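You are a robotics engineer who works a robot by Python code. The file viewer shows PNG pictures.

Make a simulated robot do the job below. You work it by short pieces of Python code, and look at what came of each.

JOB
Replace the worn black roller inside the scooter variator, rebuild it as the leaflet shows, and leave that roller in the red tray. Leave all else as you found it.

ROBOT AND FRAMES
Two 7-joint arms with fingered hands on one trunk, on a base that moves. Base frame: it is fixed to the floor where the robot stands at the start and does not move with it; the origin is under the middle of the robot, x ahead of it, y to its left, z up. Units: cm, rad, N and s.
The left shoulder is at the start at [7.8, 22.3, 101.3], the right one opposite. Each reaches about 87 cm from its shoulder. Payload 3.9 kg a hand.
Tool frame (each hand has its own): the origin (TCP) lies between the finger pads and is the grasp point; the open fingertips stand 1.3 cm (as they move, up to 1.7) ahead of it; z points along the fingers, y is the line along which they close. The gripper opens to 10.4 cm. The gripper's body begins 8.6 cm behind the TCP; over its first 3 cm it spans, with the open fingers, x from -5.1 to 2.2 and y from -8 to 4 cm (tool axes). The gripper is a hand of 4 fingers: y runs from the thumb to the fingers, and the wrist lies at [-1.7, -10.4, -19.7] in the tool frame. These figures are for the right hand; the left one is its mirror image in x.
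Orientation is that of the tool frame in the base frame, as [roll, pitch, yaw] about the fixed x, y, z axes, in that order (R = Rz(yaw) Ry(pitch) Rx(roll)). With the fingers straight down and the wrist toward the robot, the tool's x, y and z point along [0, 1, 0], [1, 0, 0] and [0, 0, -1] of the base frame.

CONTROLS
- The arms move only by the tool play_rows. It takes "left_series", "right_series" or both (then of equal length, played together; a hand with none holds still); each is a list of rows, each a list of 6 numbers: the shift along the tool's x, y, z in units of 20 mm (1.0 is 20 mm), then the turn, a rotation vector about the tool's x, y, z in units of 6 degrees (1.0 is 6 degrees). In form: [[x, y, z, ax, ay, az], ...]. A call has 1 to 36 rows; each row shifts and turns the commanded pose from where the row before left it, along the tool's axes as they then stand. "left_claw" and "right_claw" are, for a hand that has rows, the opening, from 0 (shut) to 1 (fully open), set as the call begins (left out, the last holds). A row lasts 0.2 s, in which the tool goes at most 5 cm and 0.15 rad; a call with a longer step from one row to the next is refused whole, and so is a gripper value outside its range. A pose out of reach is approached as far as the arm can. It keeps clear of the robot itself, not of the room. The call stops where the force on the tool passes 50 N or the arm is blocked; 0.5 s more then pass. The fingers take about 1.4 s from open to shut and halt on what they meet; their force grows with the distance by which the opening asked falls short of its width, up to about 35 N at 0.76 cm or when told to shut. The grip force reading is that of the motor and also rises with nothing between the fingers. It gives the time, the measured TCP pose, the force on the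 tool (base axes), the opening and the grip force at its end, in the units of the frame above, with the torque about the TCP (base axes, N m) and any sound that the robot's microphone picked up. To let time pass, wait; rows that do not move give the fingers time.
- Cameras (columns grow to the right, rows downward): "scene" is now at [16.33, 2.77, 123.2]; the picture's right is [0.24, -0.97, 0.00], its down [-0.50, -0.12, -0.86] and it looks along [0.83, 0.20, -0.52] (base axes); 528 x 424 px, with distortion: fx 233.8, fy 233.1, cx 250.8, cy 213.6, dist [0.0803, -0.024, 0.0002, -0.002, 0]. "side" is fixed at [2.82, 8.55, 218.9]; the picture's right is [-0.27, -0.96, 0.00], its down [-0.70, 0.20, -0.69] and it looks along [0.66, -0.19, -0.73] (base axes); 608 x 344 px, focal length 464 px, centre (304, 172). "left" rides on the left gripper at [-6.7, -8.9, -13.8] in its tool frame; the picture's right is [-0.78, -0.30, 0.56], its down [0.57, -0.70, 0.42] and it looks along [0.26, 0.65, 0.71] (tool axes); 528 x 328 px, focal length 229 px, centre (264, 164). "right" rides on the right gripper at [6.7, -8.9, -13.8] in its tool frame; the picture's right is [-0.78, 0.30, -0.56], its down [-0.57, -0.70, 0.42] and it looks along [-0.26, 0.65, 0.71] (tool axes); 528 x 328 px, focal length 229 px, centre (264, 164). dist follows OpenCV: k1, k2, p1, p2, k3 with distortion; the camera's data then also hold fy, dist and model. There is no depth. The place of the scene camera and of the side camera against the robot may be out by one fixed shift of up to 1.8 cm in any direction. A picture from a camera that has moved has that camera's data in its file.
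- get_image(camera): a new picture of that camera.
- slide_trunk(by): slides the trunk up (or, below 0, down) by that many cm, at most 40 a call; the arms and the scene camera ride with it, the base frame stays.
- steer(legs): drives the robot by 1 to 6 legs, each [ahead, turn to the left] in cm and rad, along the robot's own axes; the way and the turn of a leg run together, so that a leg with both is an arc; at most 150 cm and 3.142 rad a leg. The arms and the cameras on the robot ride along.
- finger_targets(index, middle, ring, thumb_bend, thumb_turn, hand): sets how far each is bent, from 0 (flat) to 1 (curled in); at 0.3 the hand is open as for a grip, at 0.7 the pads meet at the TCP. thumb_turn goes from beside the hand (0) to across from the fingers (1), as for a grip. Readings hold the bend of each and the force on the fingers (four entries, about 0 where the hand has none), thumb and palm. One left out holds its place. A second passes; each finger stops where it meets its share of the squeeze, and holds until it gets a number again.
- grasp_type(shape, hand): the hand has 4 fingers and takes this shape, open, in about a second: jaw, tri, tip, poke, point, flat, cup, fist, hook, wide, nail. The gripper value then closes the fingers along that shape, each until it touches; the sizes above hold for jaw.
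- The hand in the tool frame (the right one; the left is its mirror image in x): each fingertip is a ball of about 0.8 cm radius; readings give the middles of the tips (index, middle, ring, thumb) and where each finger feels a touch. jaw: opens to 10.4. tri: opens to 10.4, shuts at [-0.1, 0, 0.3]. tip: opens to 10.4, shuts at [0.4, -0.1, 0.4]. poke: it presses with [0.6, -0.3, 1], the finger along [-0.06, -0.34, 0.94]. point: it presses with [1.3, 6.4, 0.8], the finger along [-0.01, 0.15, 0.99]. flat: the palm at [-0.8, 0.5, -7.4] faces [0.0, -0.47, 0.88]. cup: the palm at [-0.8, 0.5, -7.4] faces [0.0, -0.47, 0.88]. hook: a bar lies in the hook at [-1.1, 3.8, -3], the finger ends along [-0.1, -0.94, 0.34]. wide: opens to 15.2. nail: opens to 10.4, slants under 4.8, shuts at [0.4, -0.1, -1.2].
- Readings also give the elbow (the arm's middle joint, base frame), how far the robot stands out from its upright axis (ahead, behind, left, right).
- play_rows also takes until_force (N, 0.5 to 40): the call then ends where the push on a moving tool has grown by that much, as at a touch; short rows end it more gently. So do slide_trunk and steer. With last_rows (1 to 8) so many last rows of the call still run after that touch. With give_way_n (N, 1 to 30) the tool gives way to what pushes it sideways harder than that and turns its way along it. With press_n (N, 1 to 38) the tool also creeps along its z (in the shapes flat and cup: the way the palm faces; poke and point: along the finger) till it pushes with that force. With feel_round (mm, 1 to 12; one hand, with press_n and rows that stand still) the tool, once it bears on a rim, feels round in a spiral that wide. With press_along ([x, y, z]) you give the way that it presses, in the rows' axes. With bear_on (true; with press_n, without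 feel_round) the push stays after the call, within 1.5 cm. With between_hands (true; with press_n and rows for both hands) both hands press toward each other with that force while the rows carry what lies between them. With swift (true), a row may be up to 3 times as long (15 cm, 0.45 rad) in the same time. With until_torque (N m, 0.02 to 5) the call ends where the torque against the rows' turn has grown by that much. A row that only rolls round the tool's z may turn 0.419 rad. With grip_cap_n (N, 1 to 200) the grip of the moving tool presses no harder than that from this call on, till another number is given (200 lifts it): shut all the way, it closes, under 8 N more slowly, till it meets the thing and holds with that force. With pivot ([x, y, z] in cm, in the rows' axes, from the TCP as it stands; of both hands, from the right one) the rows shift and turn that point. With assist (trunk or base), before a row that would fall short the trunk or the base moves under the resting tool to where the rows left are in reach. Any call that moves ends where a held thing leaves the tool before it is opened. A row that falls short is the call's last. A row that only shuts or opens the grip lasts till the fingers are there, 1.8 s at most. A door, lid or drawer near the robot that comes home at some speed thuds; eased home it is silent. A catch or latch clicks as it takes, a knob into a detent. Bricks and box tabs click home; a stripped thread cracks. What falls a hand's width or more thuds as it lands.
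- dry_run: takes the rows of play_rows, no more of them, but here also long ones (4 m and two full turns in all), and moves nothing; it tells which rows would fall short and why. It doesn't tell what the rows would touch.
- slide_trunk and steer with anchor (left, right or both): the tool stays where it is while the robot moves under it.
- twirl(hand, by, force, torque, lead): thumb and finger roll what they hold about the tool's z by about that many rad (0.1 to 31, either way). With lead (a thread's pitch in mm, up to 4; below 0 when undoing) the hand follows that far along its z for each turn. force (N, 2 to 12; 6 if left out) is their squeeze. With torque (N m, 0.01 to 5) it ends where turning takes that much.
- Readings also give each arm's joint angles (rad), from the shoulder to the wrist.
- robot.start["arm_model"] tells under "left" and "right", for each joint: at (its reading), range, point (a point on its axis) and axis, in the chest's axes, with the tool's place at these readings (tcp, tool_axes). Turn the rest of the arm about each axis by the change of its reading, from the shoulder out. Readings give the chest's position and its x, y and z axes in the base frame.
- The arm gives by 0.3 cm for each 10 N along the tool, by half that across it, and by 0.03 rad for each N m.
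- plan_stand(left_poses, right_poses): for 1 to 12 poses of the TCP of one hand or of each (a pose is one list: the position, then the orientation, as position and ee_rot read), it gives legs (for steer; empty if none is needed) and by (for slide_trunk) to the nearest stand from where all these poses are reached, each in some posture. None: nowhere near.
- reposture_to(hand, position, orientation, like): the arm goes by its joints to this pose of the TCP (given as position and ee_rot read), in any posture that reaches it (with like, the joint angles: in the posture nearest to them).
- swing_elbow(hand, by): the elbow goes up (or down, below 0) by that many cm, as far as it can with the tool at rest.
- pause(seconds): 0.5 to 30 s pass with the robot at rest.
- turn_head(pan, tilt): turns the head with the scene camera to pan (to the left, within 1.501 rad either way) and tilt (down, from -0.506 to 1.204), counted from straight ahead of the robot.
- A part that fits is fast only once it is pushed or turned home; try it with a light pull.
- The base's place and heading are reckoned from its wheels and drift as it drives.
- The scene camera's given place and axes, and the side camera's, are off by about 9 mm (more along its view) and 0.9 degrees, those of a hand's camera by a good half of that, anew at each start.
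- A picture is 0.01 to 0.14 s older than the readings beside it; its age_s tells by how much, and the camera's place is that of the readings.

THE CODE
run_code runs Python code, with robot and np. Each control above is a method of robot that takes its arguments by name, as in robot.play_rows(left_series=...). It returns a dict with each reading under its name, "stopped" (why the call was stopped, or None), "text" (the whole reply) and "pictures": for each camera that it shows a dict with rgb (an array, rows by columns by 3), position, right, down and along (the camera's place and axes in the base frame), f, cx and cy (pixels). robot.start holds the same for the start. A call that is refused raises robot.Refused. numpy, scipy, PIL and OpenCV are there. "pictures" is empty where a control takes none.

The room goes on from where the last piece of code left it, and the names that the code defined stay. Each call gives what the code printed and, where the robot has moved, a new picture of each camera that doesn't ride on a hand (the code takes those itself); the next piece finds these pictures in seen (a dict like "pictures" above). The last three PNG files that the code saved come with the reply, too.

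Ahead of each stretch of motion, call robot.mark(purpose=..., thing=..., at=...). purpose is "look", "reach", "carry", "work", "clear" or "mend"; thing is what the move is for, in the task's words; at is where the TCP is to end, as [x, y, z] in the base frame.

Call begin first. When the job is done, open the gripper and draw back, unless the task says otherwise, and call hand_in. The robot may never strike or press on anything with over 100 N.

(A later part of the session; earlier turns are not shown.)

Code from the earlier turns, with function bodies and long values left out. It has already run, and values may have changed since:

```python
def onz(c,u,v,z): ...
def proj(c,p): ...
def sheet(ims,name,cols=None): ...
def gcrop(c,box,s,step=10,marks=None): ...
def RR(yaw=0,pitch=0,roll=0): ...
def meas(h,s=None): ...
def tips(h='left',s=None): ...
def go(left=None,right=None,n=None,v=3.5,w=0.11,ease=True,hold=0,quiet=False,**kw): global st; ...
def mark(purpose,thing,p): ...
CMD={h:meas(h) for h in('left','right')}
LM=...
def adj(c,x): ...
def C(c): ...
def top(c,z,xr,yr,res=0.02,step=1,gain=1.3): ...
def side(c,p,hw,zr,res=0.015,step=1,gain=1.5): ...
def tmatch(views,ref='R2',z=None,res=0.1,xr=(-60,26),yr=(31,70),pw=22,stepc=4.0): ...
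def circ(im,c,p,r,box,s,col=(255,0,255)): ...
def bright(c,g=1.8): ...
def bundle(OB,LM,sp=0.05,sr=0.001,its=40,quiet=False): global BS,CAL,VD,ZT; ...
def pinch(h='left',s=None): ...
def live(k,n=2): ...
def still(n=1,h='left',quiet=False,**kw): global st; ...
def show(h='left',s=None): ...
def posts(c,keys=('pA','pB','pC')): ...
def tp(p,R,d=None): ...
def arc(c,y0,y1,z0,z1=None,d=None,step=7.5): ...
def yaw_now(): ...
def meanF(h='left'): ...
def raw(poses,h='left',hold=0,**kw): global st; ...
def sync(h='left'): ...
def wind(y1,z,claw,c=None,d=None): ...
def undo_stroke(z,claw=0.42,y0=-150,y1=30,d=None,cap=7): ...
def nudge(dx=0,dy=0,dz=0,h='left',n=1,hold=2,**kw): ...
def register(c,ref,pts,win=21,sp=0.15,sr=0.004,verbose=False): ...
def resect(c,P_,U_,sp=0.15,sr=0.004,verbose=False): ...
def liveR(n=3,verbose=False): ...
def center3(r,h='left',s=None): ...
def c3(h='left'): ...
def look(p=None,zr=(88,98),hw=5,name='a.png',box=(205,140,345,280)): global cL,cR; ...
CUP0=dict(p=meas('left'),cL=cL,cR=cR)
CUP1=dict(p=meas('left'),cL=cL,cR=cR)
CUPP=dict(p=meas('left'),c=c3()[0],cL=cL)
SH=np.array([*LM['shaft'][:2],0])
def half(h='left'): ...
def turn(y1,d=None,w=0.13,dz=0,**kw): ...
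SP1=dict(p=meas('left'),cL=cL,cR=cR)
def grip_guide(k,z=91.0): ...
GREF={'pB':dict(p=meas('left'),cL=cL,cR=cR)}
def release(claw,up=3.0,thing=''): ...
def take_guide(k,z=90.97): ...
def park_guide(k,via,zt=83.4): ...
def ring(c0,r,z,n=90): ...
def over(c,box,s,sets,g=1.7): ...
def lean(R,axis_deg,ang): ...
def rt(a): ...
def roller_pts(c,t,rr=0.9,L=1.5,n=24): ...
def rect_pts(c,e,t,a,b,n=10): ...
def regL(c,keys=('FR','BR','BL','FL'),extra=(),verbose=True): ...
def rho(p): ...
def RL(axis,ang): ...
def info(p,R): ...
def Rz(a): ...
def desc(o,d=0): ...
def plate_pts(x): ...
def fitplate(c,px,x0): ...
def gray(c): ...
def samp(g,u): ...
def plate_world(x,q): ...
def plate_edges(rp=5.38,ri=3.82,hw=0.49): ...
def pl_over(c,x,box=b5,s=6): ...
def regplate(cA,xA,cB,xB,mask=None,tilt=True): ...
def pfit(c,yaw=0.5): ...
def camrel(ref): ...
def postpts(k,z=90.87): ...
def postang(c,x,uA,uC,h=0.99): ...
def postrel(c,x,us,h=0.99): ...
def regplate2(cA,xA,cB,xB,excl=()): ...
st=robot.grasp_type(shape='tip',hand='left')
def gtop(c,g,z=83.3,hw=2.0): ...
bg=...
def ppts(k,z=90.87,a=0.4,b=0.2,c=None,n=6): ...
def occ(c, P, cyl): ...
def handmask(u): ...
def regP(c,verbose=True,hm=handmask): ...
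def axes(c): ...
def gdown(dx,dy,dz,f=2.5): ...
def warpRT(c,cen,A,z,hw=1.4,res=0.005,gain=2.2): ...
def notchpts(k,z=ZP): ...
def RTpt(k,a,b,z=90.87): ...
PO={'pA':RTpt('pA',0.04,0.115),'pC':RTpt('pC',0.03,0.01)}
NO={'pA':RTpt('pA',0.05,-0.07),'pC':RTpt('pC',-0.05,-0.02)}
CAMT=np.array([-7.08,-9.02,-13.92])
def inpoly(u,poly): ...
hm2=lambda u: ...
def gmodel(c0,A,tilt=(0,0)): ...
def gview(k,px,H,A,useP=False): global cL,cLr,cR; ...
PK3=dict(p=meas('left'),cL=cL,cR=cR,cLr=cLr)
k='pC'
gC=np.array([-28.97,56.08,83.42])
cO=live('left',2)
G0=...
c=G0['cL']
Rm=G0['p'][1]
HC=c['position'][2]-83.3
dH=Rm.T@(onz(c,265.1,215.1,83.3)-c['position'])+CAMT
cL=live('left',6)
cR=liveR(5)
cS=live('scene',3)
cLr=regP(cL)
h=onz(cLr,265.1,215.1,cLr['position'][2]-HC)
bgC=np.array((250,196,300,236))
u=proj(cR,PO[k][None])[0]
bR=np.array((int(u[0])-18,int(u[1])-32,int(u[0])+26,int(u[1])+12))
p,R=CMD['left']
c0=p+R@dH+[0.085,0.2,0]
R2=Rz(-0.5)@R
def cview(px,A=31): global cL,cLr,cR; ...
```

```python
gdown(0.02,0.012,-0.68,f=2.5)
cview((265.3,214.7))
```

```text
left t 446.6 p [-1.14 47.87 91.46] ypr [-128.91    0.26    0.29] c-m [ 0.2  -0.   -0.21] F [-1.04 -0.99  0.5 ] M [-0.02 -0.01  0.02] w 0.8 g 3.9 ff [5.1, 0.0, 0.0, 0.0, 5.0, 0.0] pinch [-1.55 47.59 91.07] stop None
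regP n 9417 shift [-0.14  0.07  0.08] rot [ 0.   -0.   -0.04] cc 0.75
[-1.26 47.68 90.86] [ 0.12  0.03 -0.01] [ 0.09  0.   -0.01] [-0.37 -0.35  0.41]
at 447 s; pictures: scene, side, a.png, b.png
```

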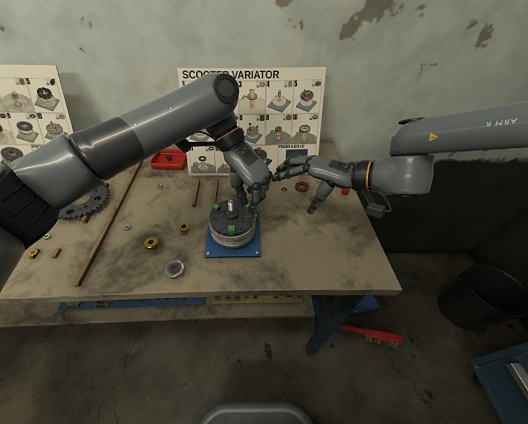

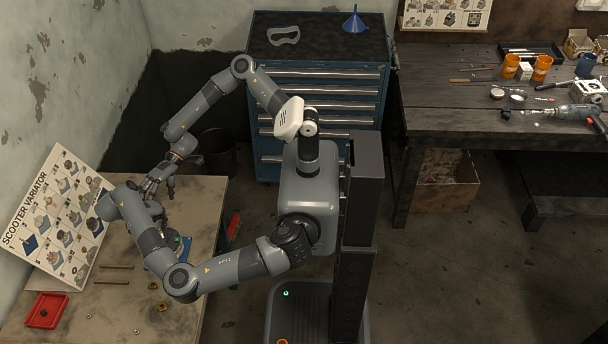

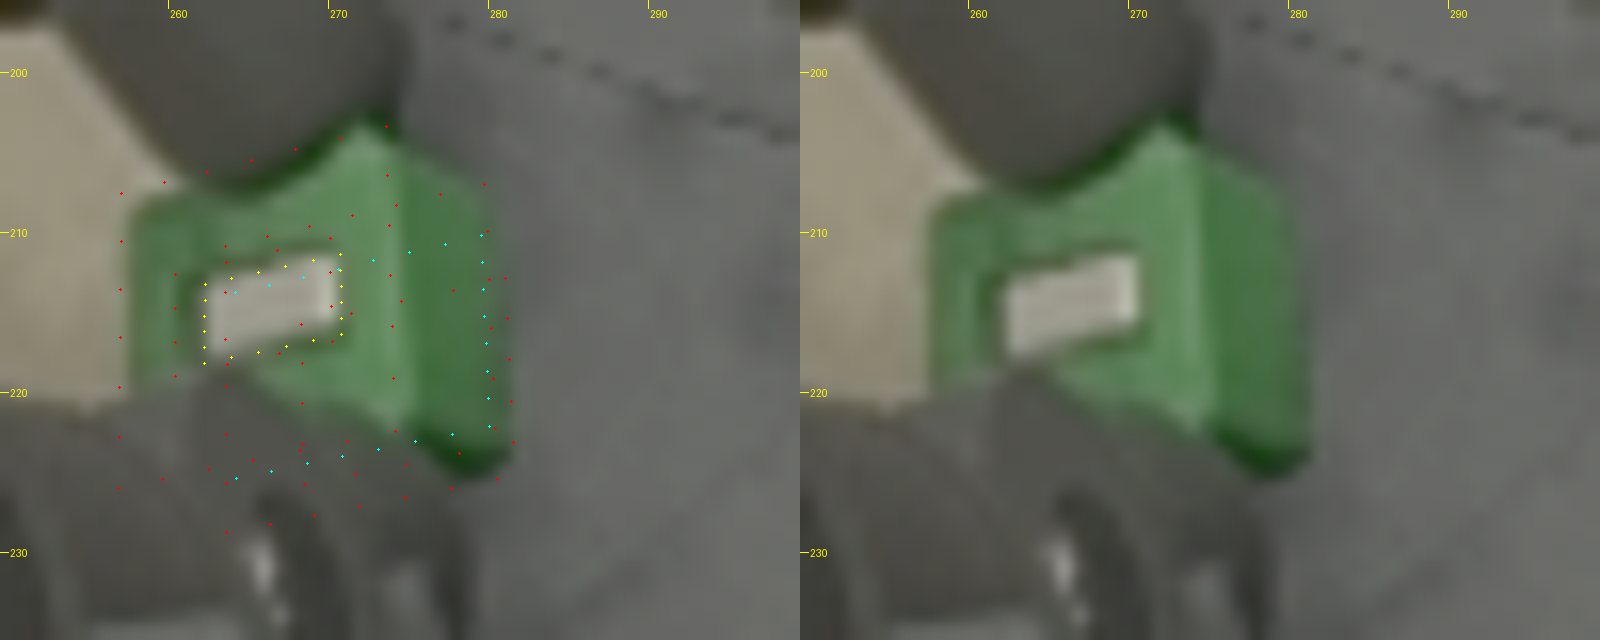

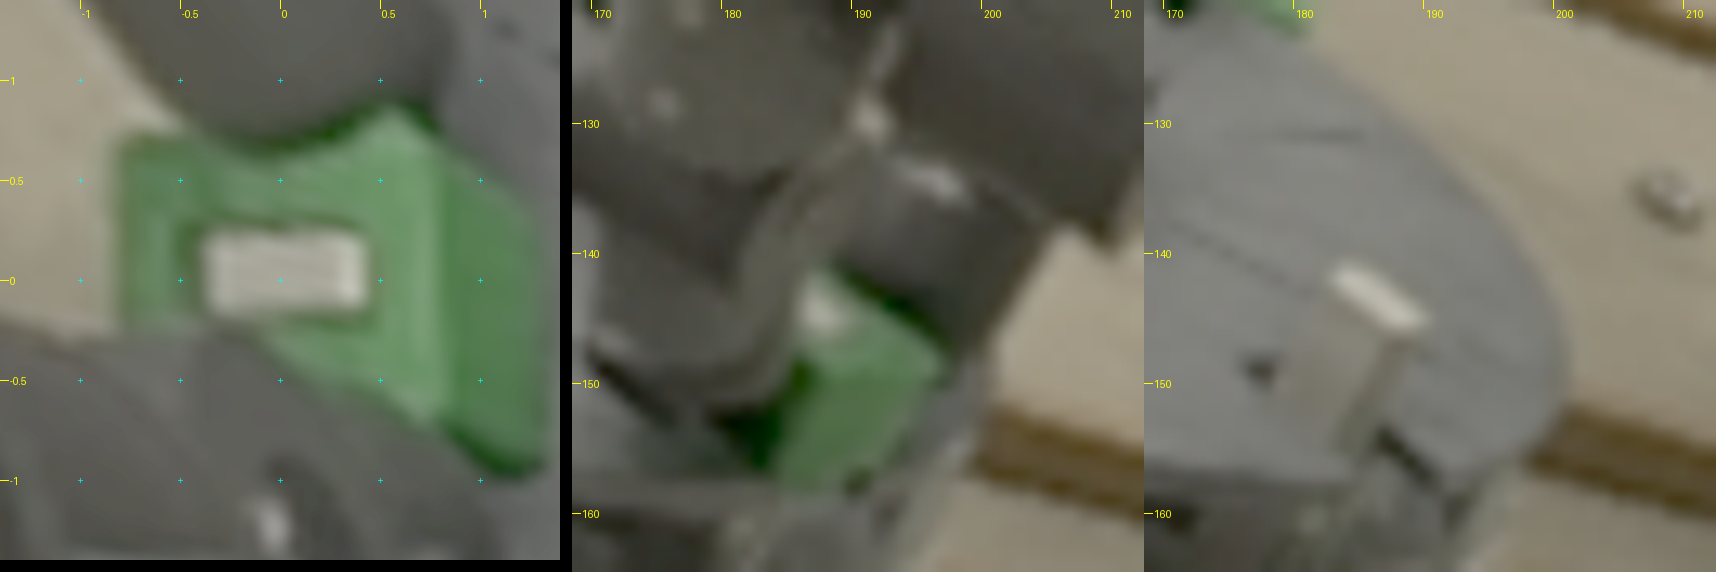

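```python
p,R=CMD['left'];mark('clear','green guide',p+[0,0,6])
go(left=[(p,R)],n=1,left_claw=0.26,quiet=True);print(st['stopped'])
go(left=[(p+[0,0,2],R),(p+[-0.5,0.6,5.8],RR(-124)),(np.array([-8,50.5,98.2]),RR(-95)),(np.array([-15.5,49,96.5]),RR(-62))],v=3.0,w=0.12,quiet=True);print(st['stopped'])
cL=live('left',4);cR=liveR();PK4=dict(p=meas('left'),cL=cL,cR=cR)
D3=np.array([0.0,0.03,0.40]);sP=np.array([-18.15,47.1,83.4])
mark('reach','brass spacer',tp(sP,RR(-50),D3)[0])
st=robot.grasp_type(shape='tri',hand='left')
go(left=[tp(sP+[0.3,0.2,7],RR(-52),D3),tp(sP+[0,0,3],RR(-50),D3)],v=2.8,left_claw=0.35,grip_cap_n=5,hold=1)
print(tips(),c3())
cL=live('left',4);cS=live('scene',3)
sheet([gtop(cL,sP,z=83.6,hw=2.5),over(cL,np.array((235,175,325,265)),7,[],g=1.5),side(cS,sP,2.5,(81,86),5/630)],'a.png')
sheet([gcrop(bright(PK4['cL'],1.5),(230,40,528,328),3),side(PK4['cR'],SH,6.5,(86,96),13/900,gain=2)],'b.png')
print(SP1.keys(),SP1['p'][0])
```

```text
None
None
left t 453.9 p [-18.27  47.04  86.94] ypr [-50.01   0.09  -0.23] c-m [ 0.1   0.04 -0.14] F [ 0.95 -0.62  0.4 ] M [ 0.    0.   -0.01] w 3.81 g 0.1 ff [0.1, 0.0, 0.0, 0.0, 0.0, 0.0] pinch [-18.05  46.69  86.62] stop None
[[-15.75  48.07  86.58]
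 [-17.    49.55  86.55]
 [-20.77  48.83  92.32]
 [-20.35  45.32  86.67]] (array([-18.32,  47.15,  86.6 ]), np.float64(1.9325442551139373))
dict_keys(['p', 'cL', 'cR']) [-5.38 45.3  96.63]
at 454 s; pictures: scene, side, a.png, b.png
```

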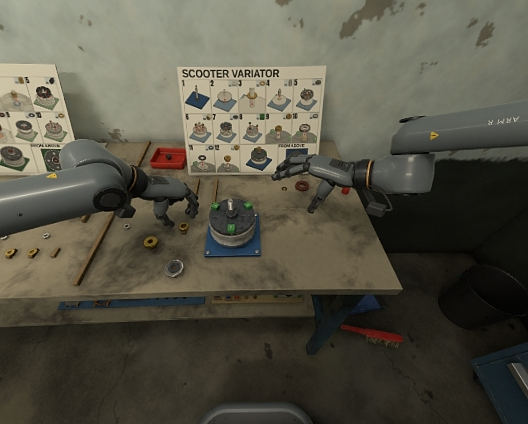

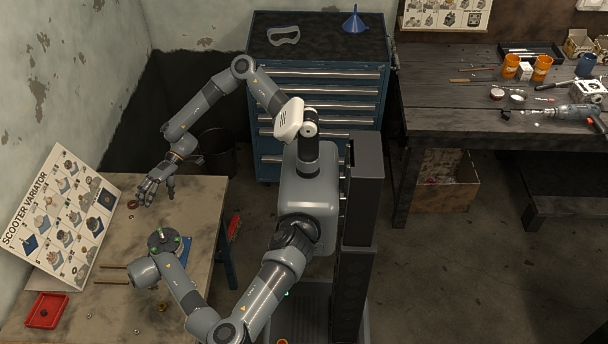

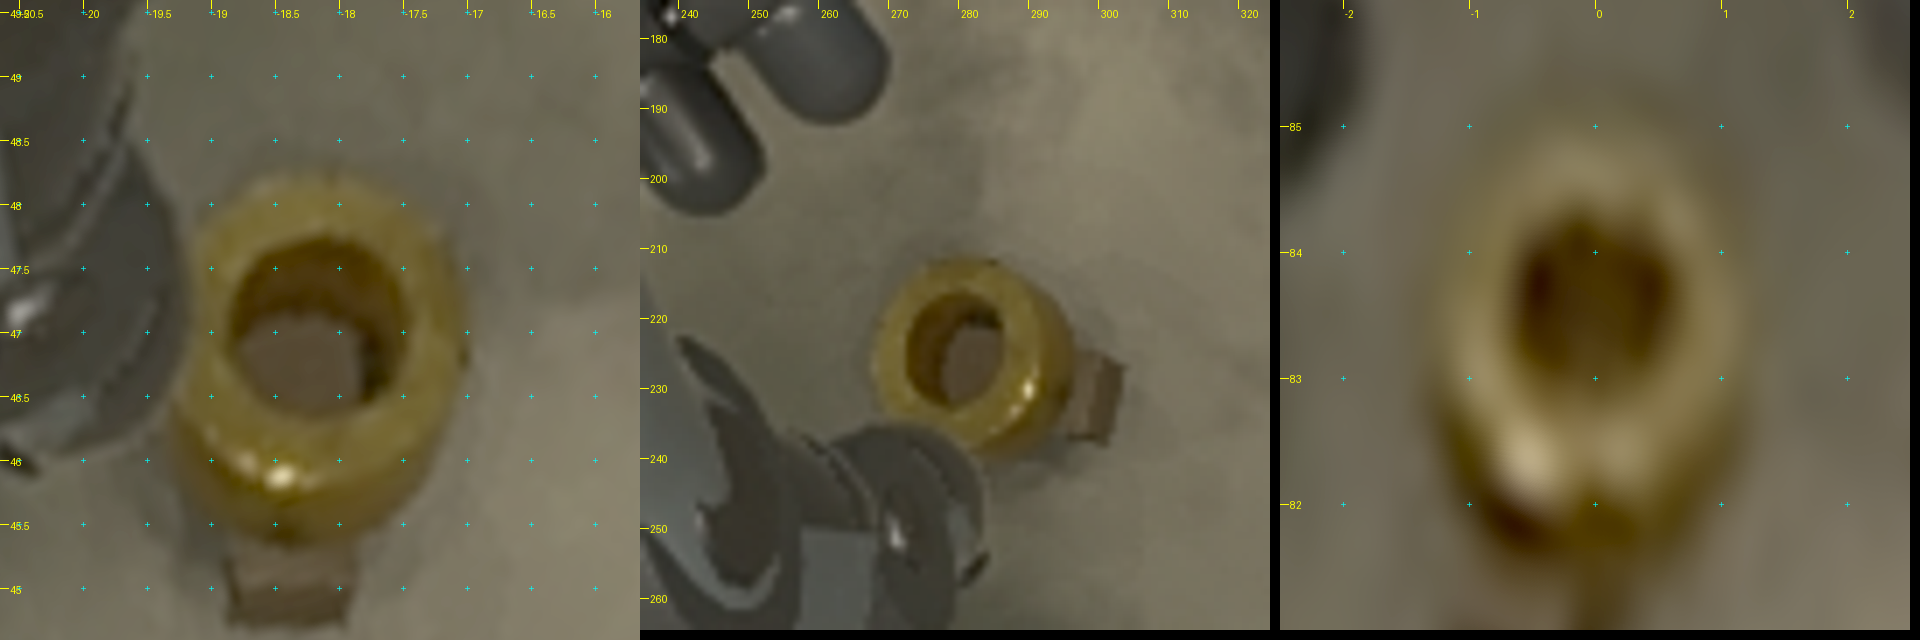

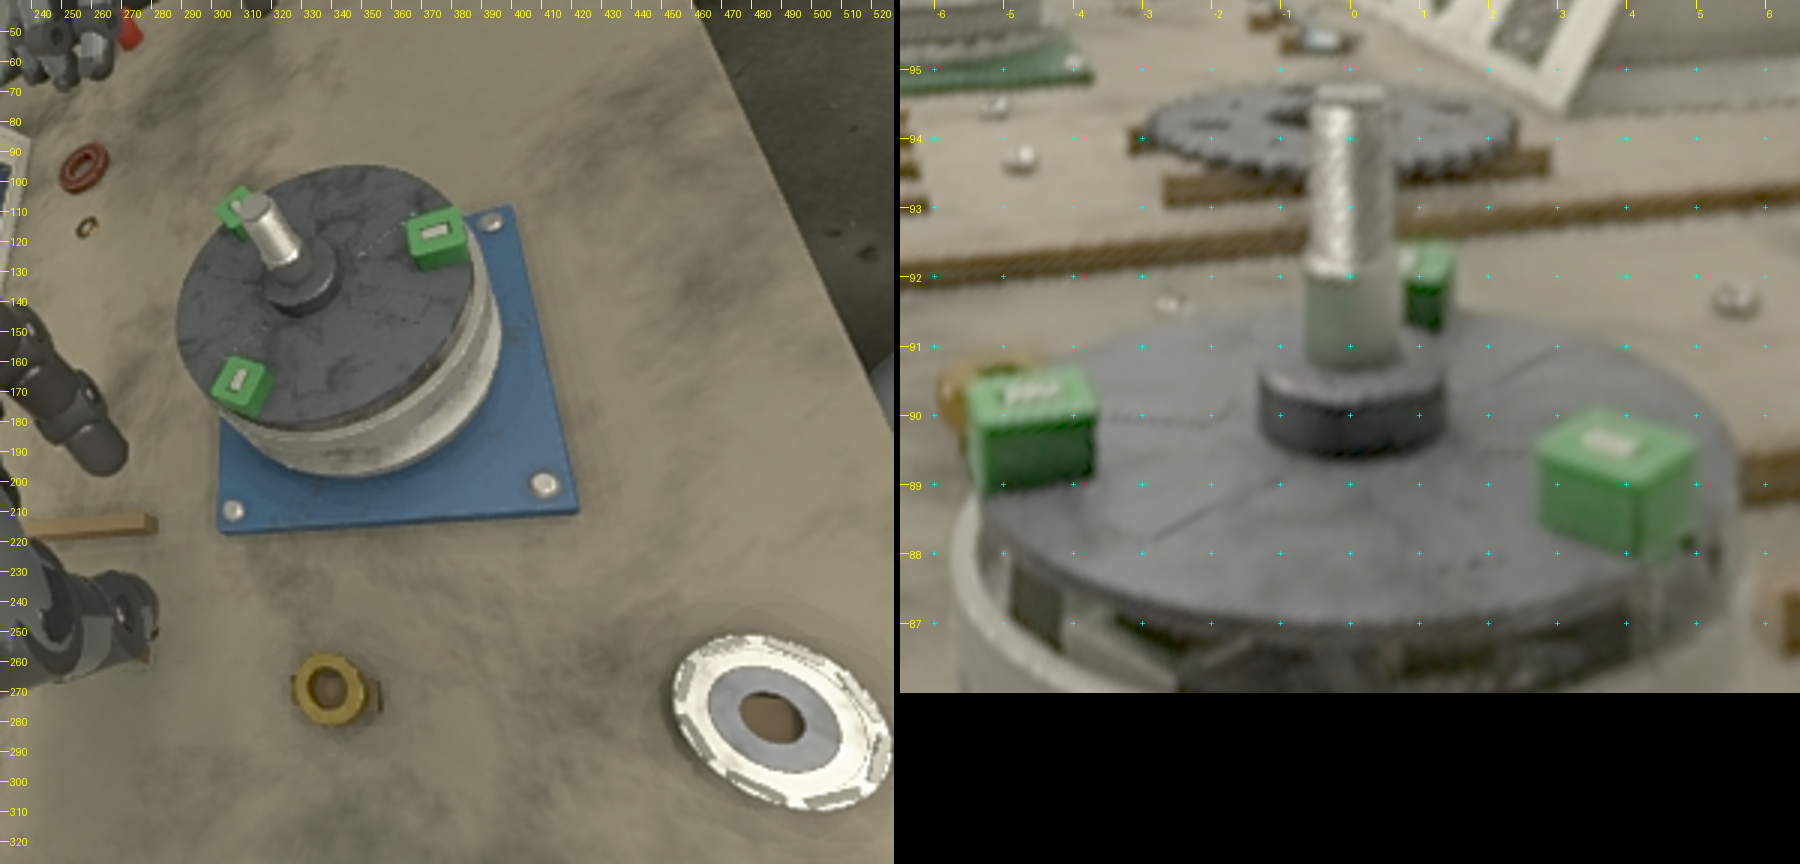

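```python
def resync():
    c=live('left',1);p,R=meas('left');q=c['position']-R@CAMT
    CMD['left']=((CMD['left'][0]+p+q)/3,CMD['left'][1]);return q
q=resync();print(q,CMD['left'][0])
tgt=np.array([-18.15,47.04,83.33])+0.5*(CMD['left'][0]-q)*[1,1,0]
go(left=[tp(tgt,RR(-50),D3)],v=1.3,hold=1,until_force=3)
if not st['stopped']:
    still(1,left_claw=0.0,grip_cap_n=5);print(tips(),c3(),st['left_touch'])
    S0=dict(p=meas('left'),cL=live('left',4))
    bs=np.array((230,180,300,250))
    sheet([over(S0['cL'],bs,9,[],g=1.6),over(SP1['cL'],bs,9,[],g=1.6)],'a.png')
```

```text
[-18.08  47.11  86.9 ] [-18.17  47.08  86.88]
left t 455.7 p [-18.13  47.13  83.78] ypr [-50.01   0.09  -0.23] c-m [-0.09 -0.13 -0.05] F [-0.85 -0.61  0.  ] M [ 0.   -0.01 -0.01] w 3.68 g 0.1 ff [0.0, 0.1, 0.1, 0.1, 0.0, 0.1] pinch [-17.91  46.78  83.46] stop None
left t 457.2 p [-18.14  47.02  83.78] ypr [-50.01   0.21  -0.23] c-m [-0.08 -0.02 -0.05] F [1.22 1.37 0.8 ] M [ 0.04 -0.02 -0.03] w 2.03 g 5.2 ff [2.4, 2.6, 0.0, 0.0, 2.6, 0.0] pinch [-17.86  46.8   83.46] stop None
[[-16.27  47.62  83.45]
 [-17.39  49.07  83.43]
 [-20.63  48.85  89.57]
 [-19.45  45.98  83.47]] (array([-18.14,  47.34,  83.45]), np.float64(1.0893614721997882)) [[-0.5, 1.39, 0.35], [1.09, 1.51, 0.94], None, [0.05, -0.91, 0.27]]
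at 457 s; pictures: scene, side, a.png
```

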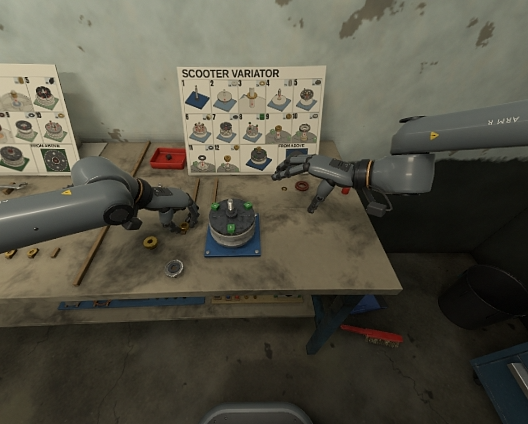

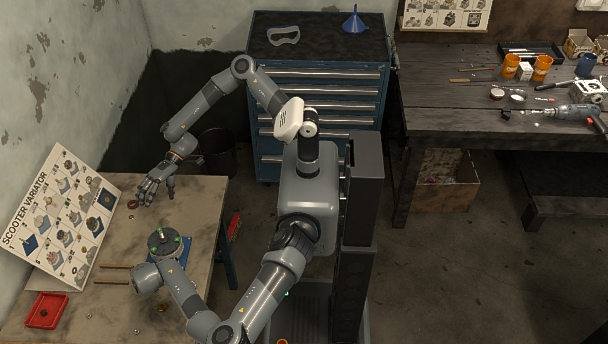

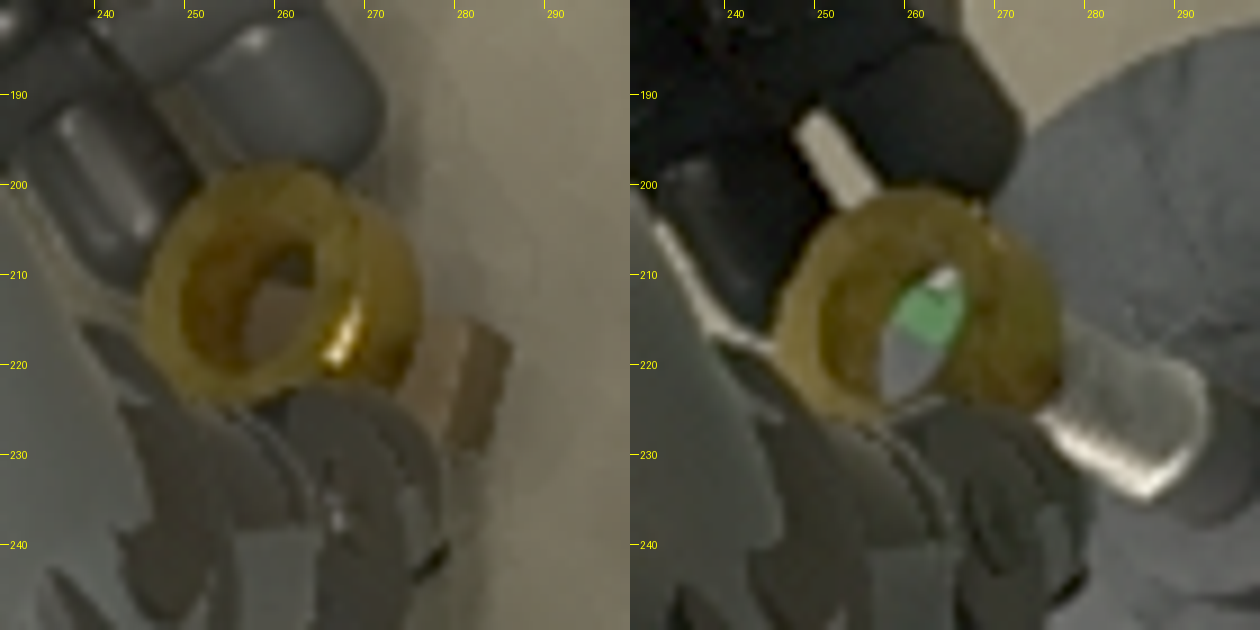

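```python
p,R=CMD['left']
mark('carry','brass spacer',np.r_[SH[:2],91.9])
go(left=[(p+[0.03,0.03,0.6],R),(p+[0.05,0.05,2.0],R)],v=0.7,hold=2,left_claw=0.0);print(tips(),c3(),st['left_touch'])
S1=dict(p=meas('left'),cL=live('left',4))
sheet([over(S1['cL'],bs,9,[],g=1.6),top(S1['cL'],82.55,(-21,-15),(44,50),0.01),top(cL,82.55,(-21,-15),(44,50),0.01)],'a.png')
```

```text
left t 458.6 p [-18.44  47.21  85.72] ypr [-50.01   0.09  -0.23] c-m [ 0.27 -0.16  0.01] F [-0.54  0.03  0.3 ] M [ 0.02  0.02 -0.02] w 1.89 g 3.4 ff [1.8, 0.8, 0.0, 0.0, 2.5, 0.1] pinch [-18.18  46.96  85.42] stop None
[[-16.58  47.81  85.39]
 [-17.88  49.2   85.32]
 [-20.84  49.11  91.83]
 [-19.77  46.11  85.45]] (array([-18.41,  47.4 ,  85.38]), np.float64(1.0773219212519232)) [[-0.56, 1.2, 0.41], [0.81, 1.21, 0.41], None, [0.01, -1.04, 0.25]]
at 459 s; pictures: scene, side, a.png
```

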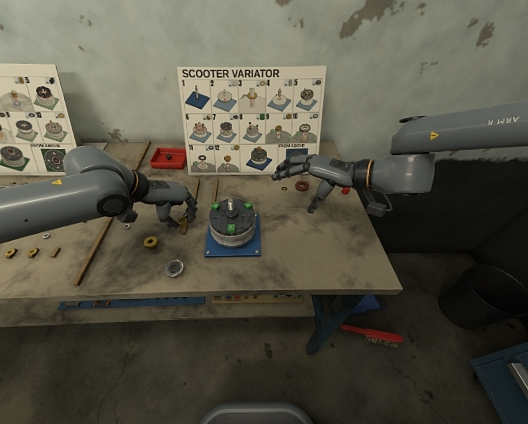

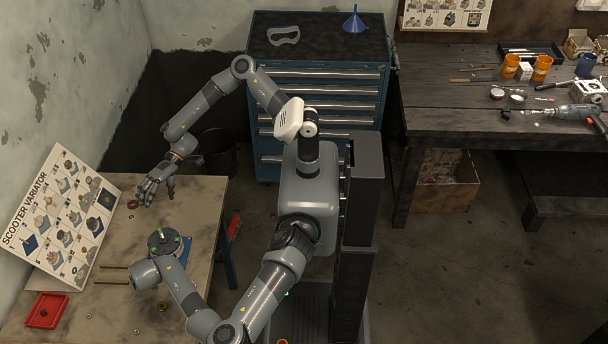

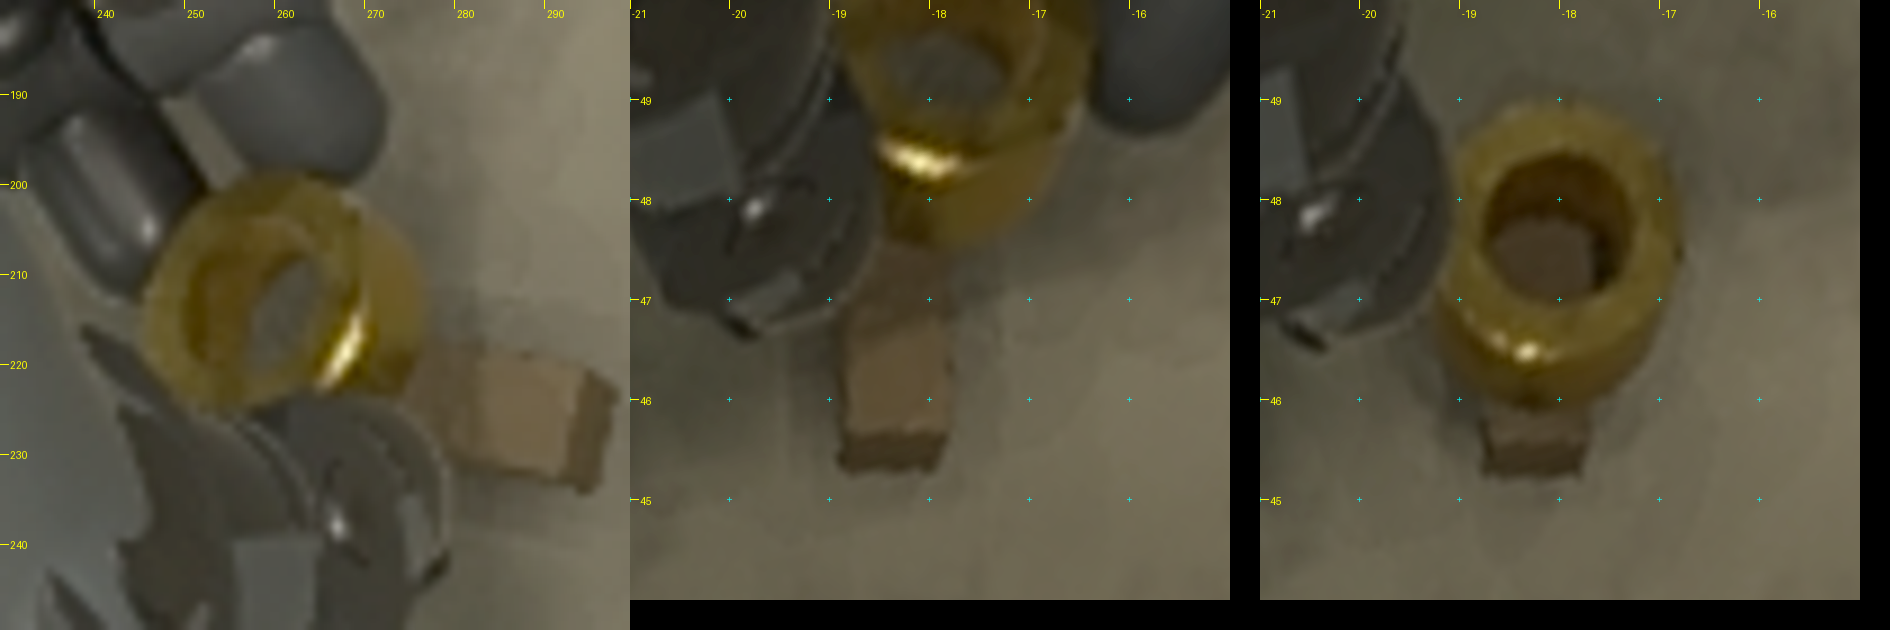

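```python
c=S0['cL'];Rm=S0['p'][1];HS=c['position'][2]-83.6
dS=Rm.T@(onz(S1['cL'],257.3,212.3,S1['cL']['position'][2]-HS)-S1['cL']['position'])+CAMT;print(dS,HS)
R=RR(-25)
go(left=[tp([-17.6,47,91],RR(-46),dS),tp([-13,46.3,96.2],RR(-35),dS),tp([-6.2,45.4,97.2],R,dS),tp([SH[0],SH[1],96.25],R,dS)],v=2.8,hold=2)
def ringview(px,H,ro,ri,hh,zr=(93,98)):
    global cL,cR,cS,cLr
    cL=live('left',5);cR=liveR(4);cS=live('scene',4);cLr=regP(cL)
    h=onz(cLr,px[0],px[1],cLr['position'][2]-H);print('hole',h,h[:2]-SH[:2],meanF())
    sets=[(ring(h,ro,h[2],36),(255,0,0)),(ring(h,ri,h[2],24),(255,0,0)),(ring(h,ro,h[2]-hh,36),(0,255,0)),(ring(SH,0.5,94.66,20),(0,255,255))]
    sheet([over(cLr,np.array((222,172,302,252)),8,sets,g=1.6),side(cR,SH,2.5,zr,5/640,step=0.5),side(cS,SH,2.5,zr,5/640,step=0.5)],'a.png');return h
h=ringview((257.3,212.3),HS,1.15,0.7,1.05)
```

```text
[0.14 0.12 0.18] 14.096463205915526
left t 461.1 p [-5.37 45.11 96.44] ypr [-25.14   0.09  -0.17] c-m [ 0.22 -0.   -0.01] F [ 0.51 -0.57 -0.5 ] M [ 0.01 -0.01  0.02] w 1.79 g 3.3 ff [2.5, 0.8, 0.1, 0.1, 3.1, 0.1] pinch [-4.99 44.93 96.15] stop None
regP n 8027 shift [-0.    0.04  0.03] rot [0.01 0.   0.05] cc 0.9
hole [-5.41 45.41 96.33] [-0.19  0.13] [-0.59 -0.01 -0.08]
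at 461 s; pictures: scene, side, a.png
```

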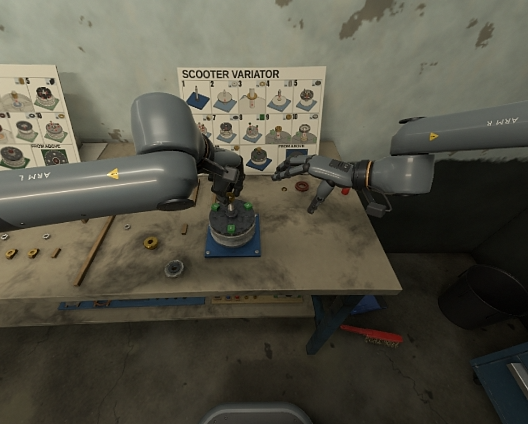

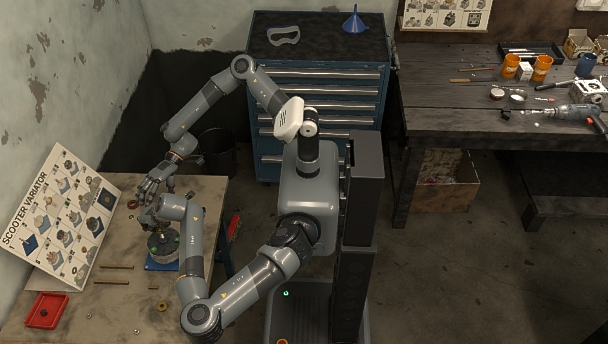

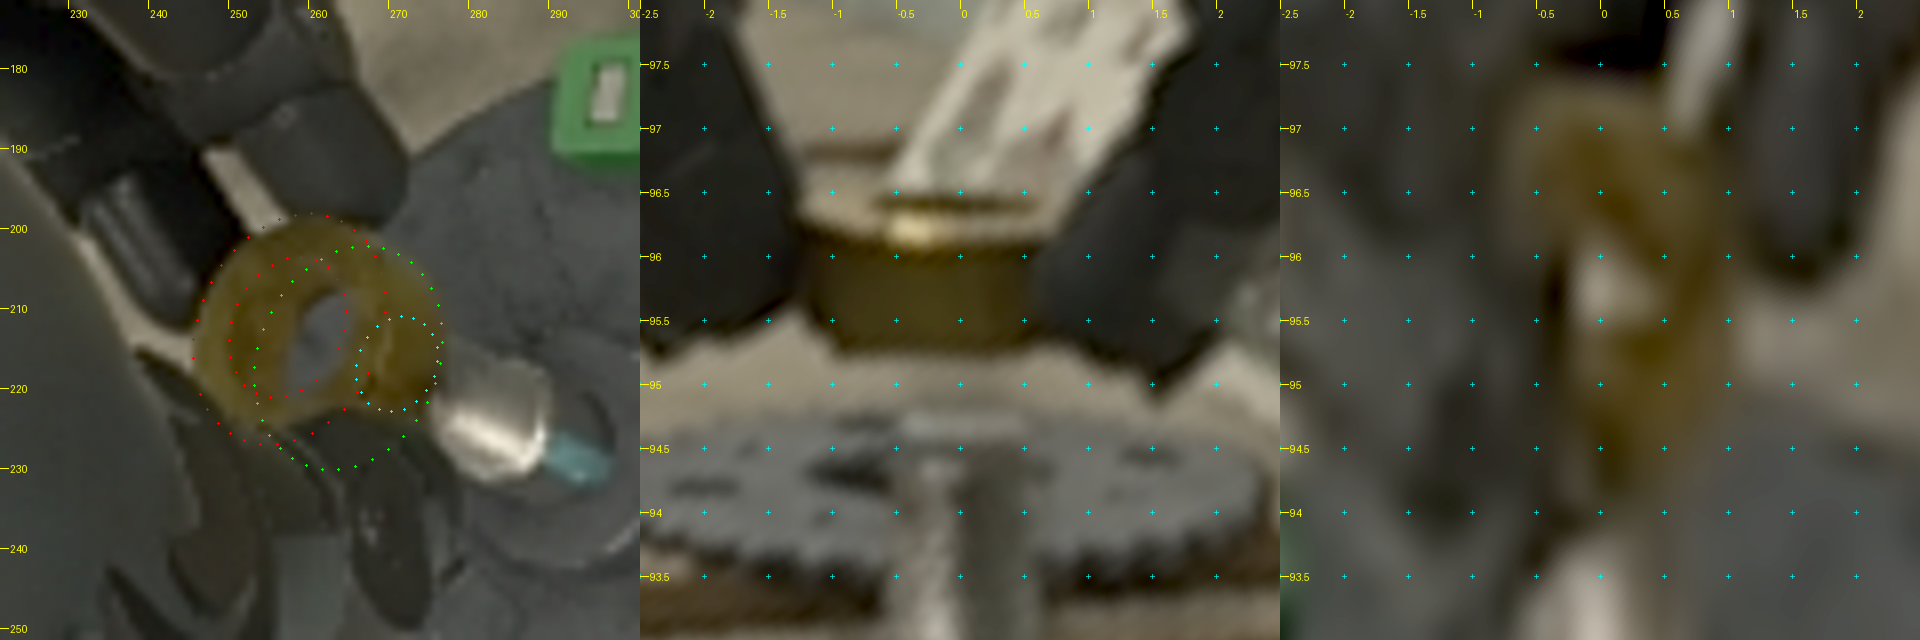

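```python
p,R=CMD['left'];q=p+[0.12,-0.02,0]
go(left=[(q+[0,0,-0.4],R),(q+[0,0,-4.7],R)],v=0.5,hold=1,until_force=3)
if st['stopped']: CMD['left']=(np.r_[q[:2],meas('left')[0][2]],R)
h=ringview((257.3,212.3),HS,1.15,0.7,1.05,zr=(89.5,94.5));print(c3())
```

```text
left t 464.2 p [-5.12 45.16 91.8 ] ypr [-25.14   0.21  -0.17] c-m [ 0.09 -0.07 -0.07] F [ 0.16 -0.79  1.5 ] M [-0.03 -0.    0.02] w 1.83 g 4.3 ff [2.6, 1.1, 0.1, 0.0, 3.4, 0.0] pinch [-4.74 44.97 91.51] stop None
regP n 4621 shift [-0.04  0.1  -0.02] rot [-0.01 -0.02 -0.1 ] cc 0.91
hole [-5.22 45.46 91.76] [0.   0.18] None
(array([-5.19, 45.34, 91.47]), np.float64(1.0714077058380982))
at 464 s; pictures: scene, side, a.png
```

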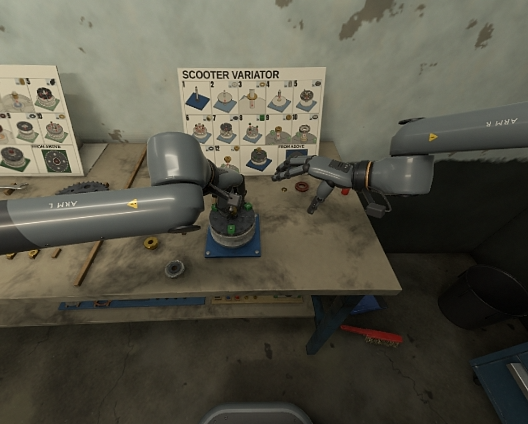

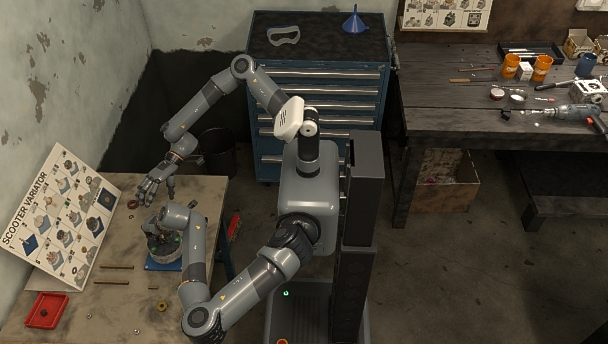

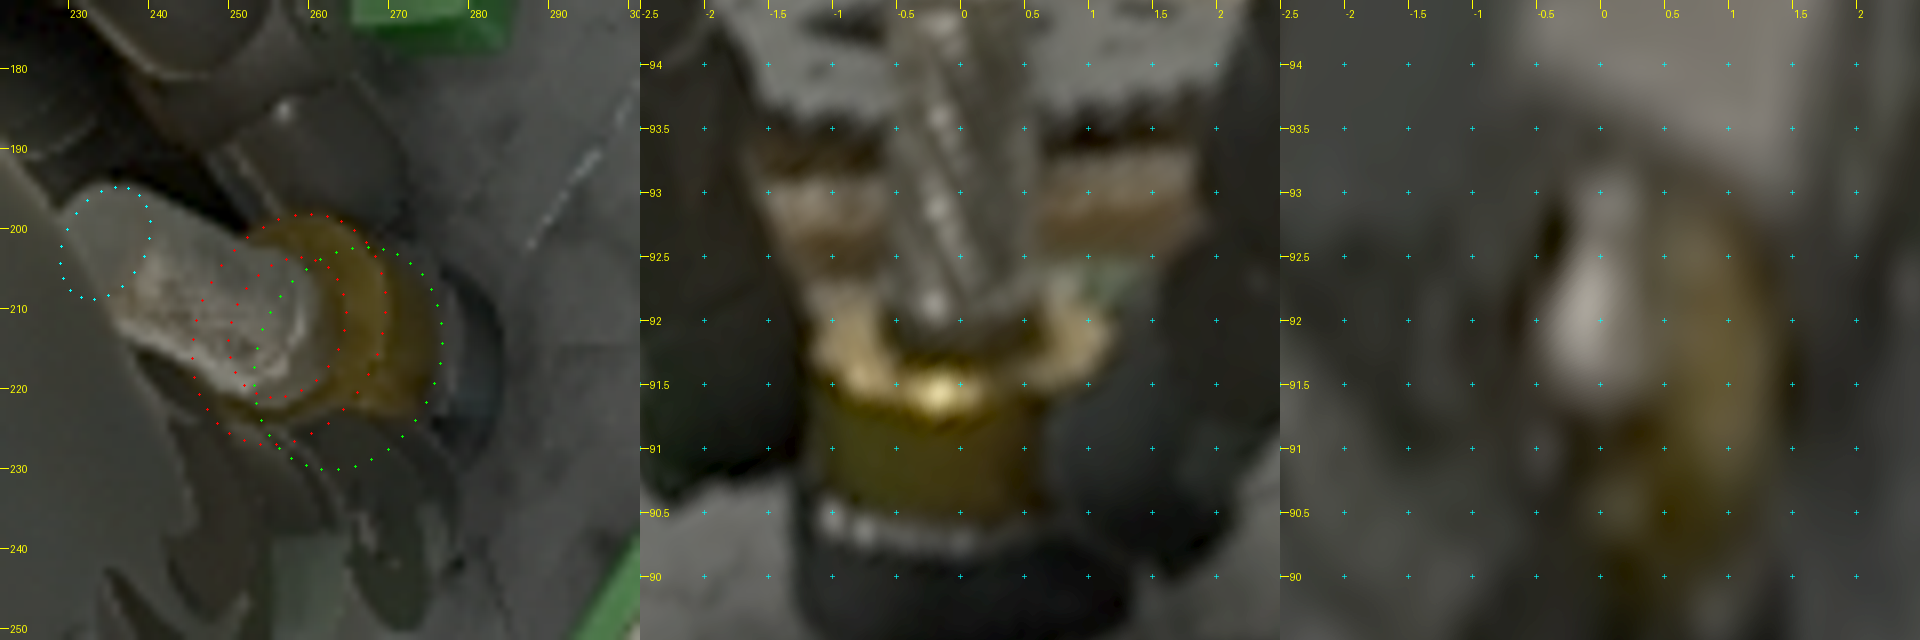

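```python
p,R=CMD['left'];mark('clear','brass spacer',p+[0,0,5])
go(left=[(p+[0,0,0.05],R)],n=1,left_claw=0.3,quiet=True);print(st['stopped'])
go(left=[(p+[0,0,2],R),(p+[-0.3,-0.2,5.2],R)],v=2.3,quiet=True);print(st['stopped'])
cP=np.array([-18.15,35.27,82.9])
mark('reach','toothed cup and washer',tp(cP,RR(-45),D3)[0])
go(left=[tp([-11,41,96.5],RR(-33),D3),tp(cP+[1,0.8,8],RR(-43),D3),tp(cP+[0,0,3],RR(-45),D3)],v=3.0,left_claw=0.5,hold=1)
q=resync();print(q,CMD['left'][0],c3())
cL=live('left',4);cS=live('scene',3);cR=liveR()
sheet([gtop(cL,cP,z=83.2,hw=3),side(cS,cP,3,(80,86),6/640),side(cR,cP,3,(80.5,86.5),6/640)],'a.png')
print(CUP0['p'][0],CUP1['p'][0],CUPP[0])
sheet([over(CUP0['cL'],np.array((215,165,315,265)),6,[],g=1.5),over(CUP1['cL'],np.array((215,165,315,265)),6,[],g=1.5),side(CUP0['cR'],SH,3.5,(89,96),7/600)],'b.png')
```

```text
None
None
left t 469.6 p [-18.23  35.38  86.33] ypr [-45.02   0.26  -0.11] c-m [ 0.06 -0.13 -0.03] F [-0.09 -0.03 -0.5 ] M [0.03 0.01 0.04] w 4.89 g 0.0 ff [0.1, 0.0, 0.0, 0.0, 0.1, 0.0] pinch [-18.    34.97  85.97] stop None
[-18.3   35.23  86.19] [-18.23  35.29  86.27] (array([-18.5 ,  35.67,  85.96]), np.float64(2.685185975546024))
Traceback (most recent call last):
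  File "code160", line 11, in <module>
    print(CUP0['p'][0],CUP1['p'][0],CUPP[0])
                                    ~~~~^^^
KeyError: 0
at 470 s; pictures: scene, side, a.png
```

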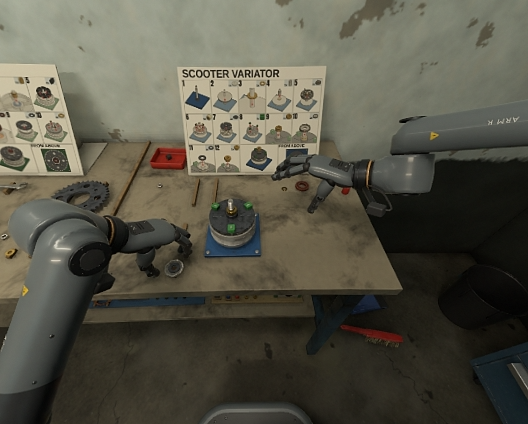

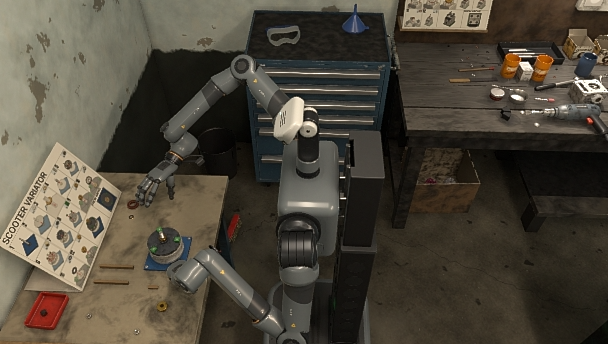

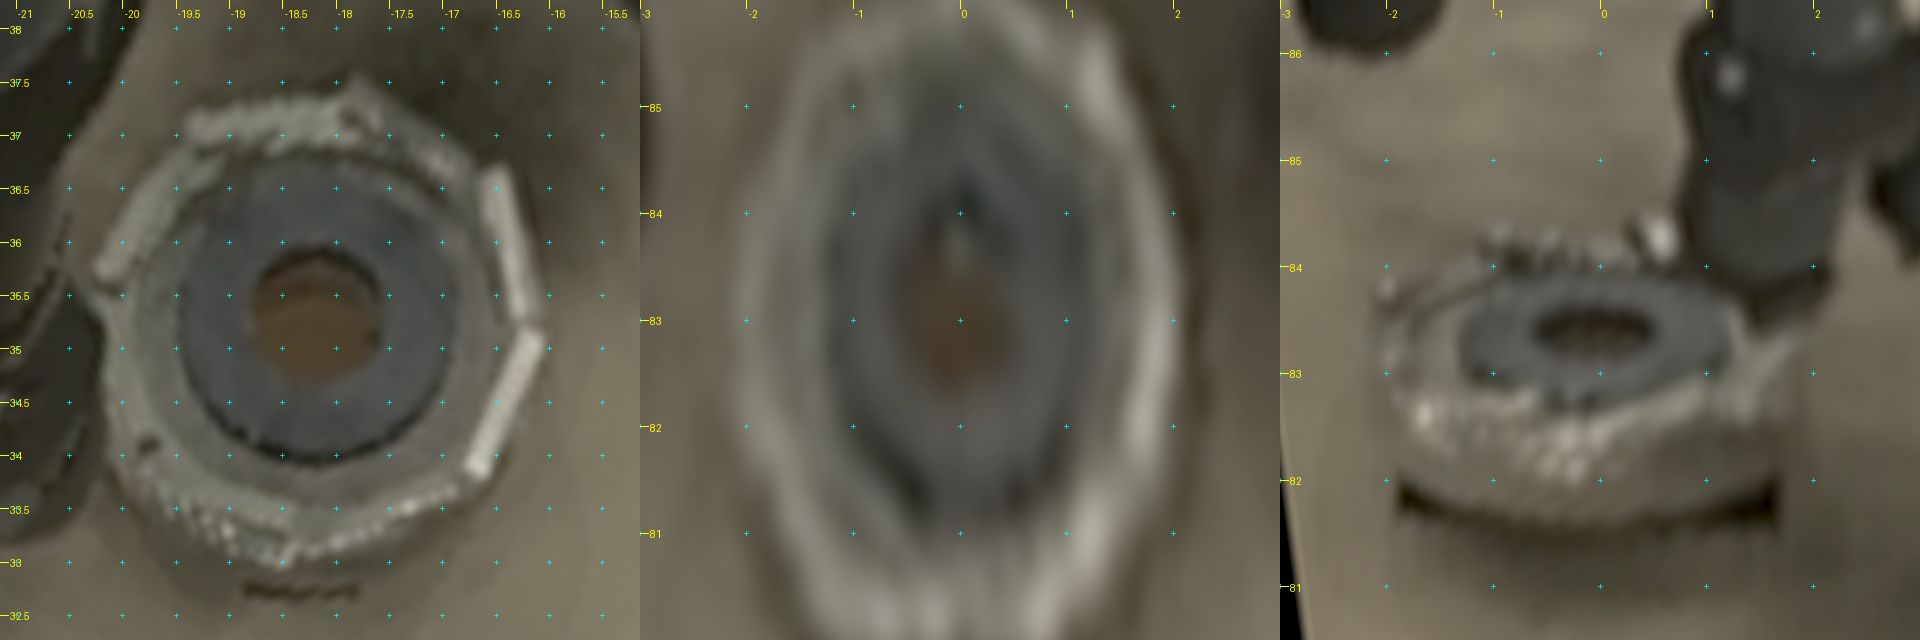

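```python
print(CUP0['p'][0],CUP1['p'][0],CUPP['p'][0],CUPP.keys())
bc=np.array((215,165,315,265))
sheet([over(CUP0['cL'],bc,6,[],g=1.5),over(CUP1['cL'],bc,6,[],g=1.5),side(CUP0['cR'],SH,3.5,(89,96),7/600)],'b.png')
print(tips())
```

```text
[-5.31 45.25 92.45] [-5.24 45.39 96.  ] [-18.17  35.31  83.27] dict_keys(['p', 'c', 'cL'])
[[-15.25  36.93  85.98]
 [-16.61  38.6   85.95]
 [-20.86  36.97  91.73]
 [-20.75  33.01  85.95]]
at 470 s; pictures: b.png
```

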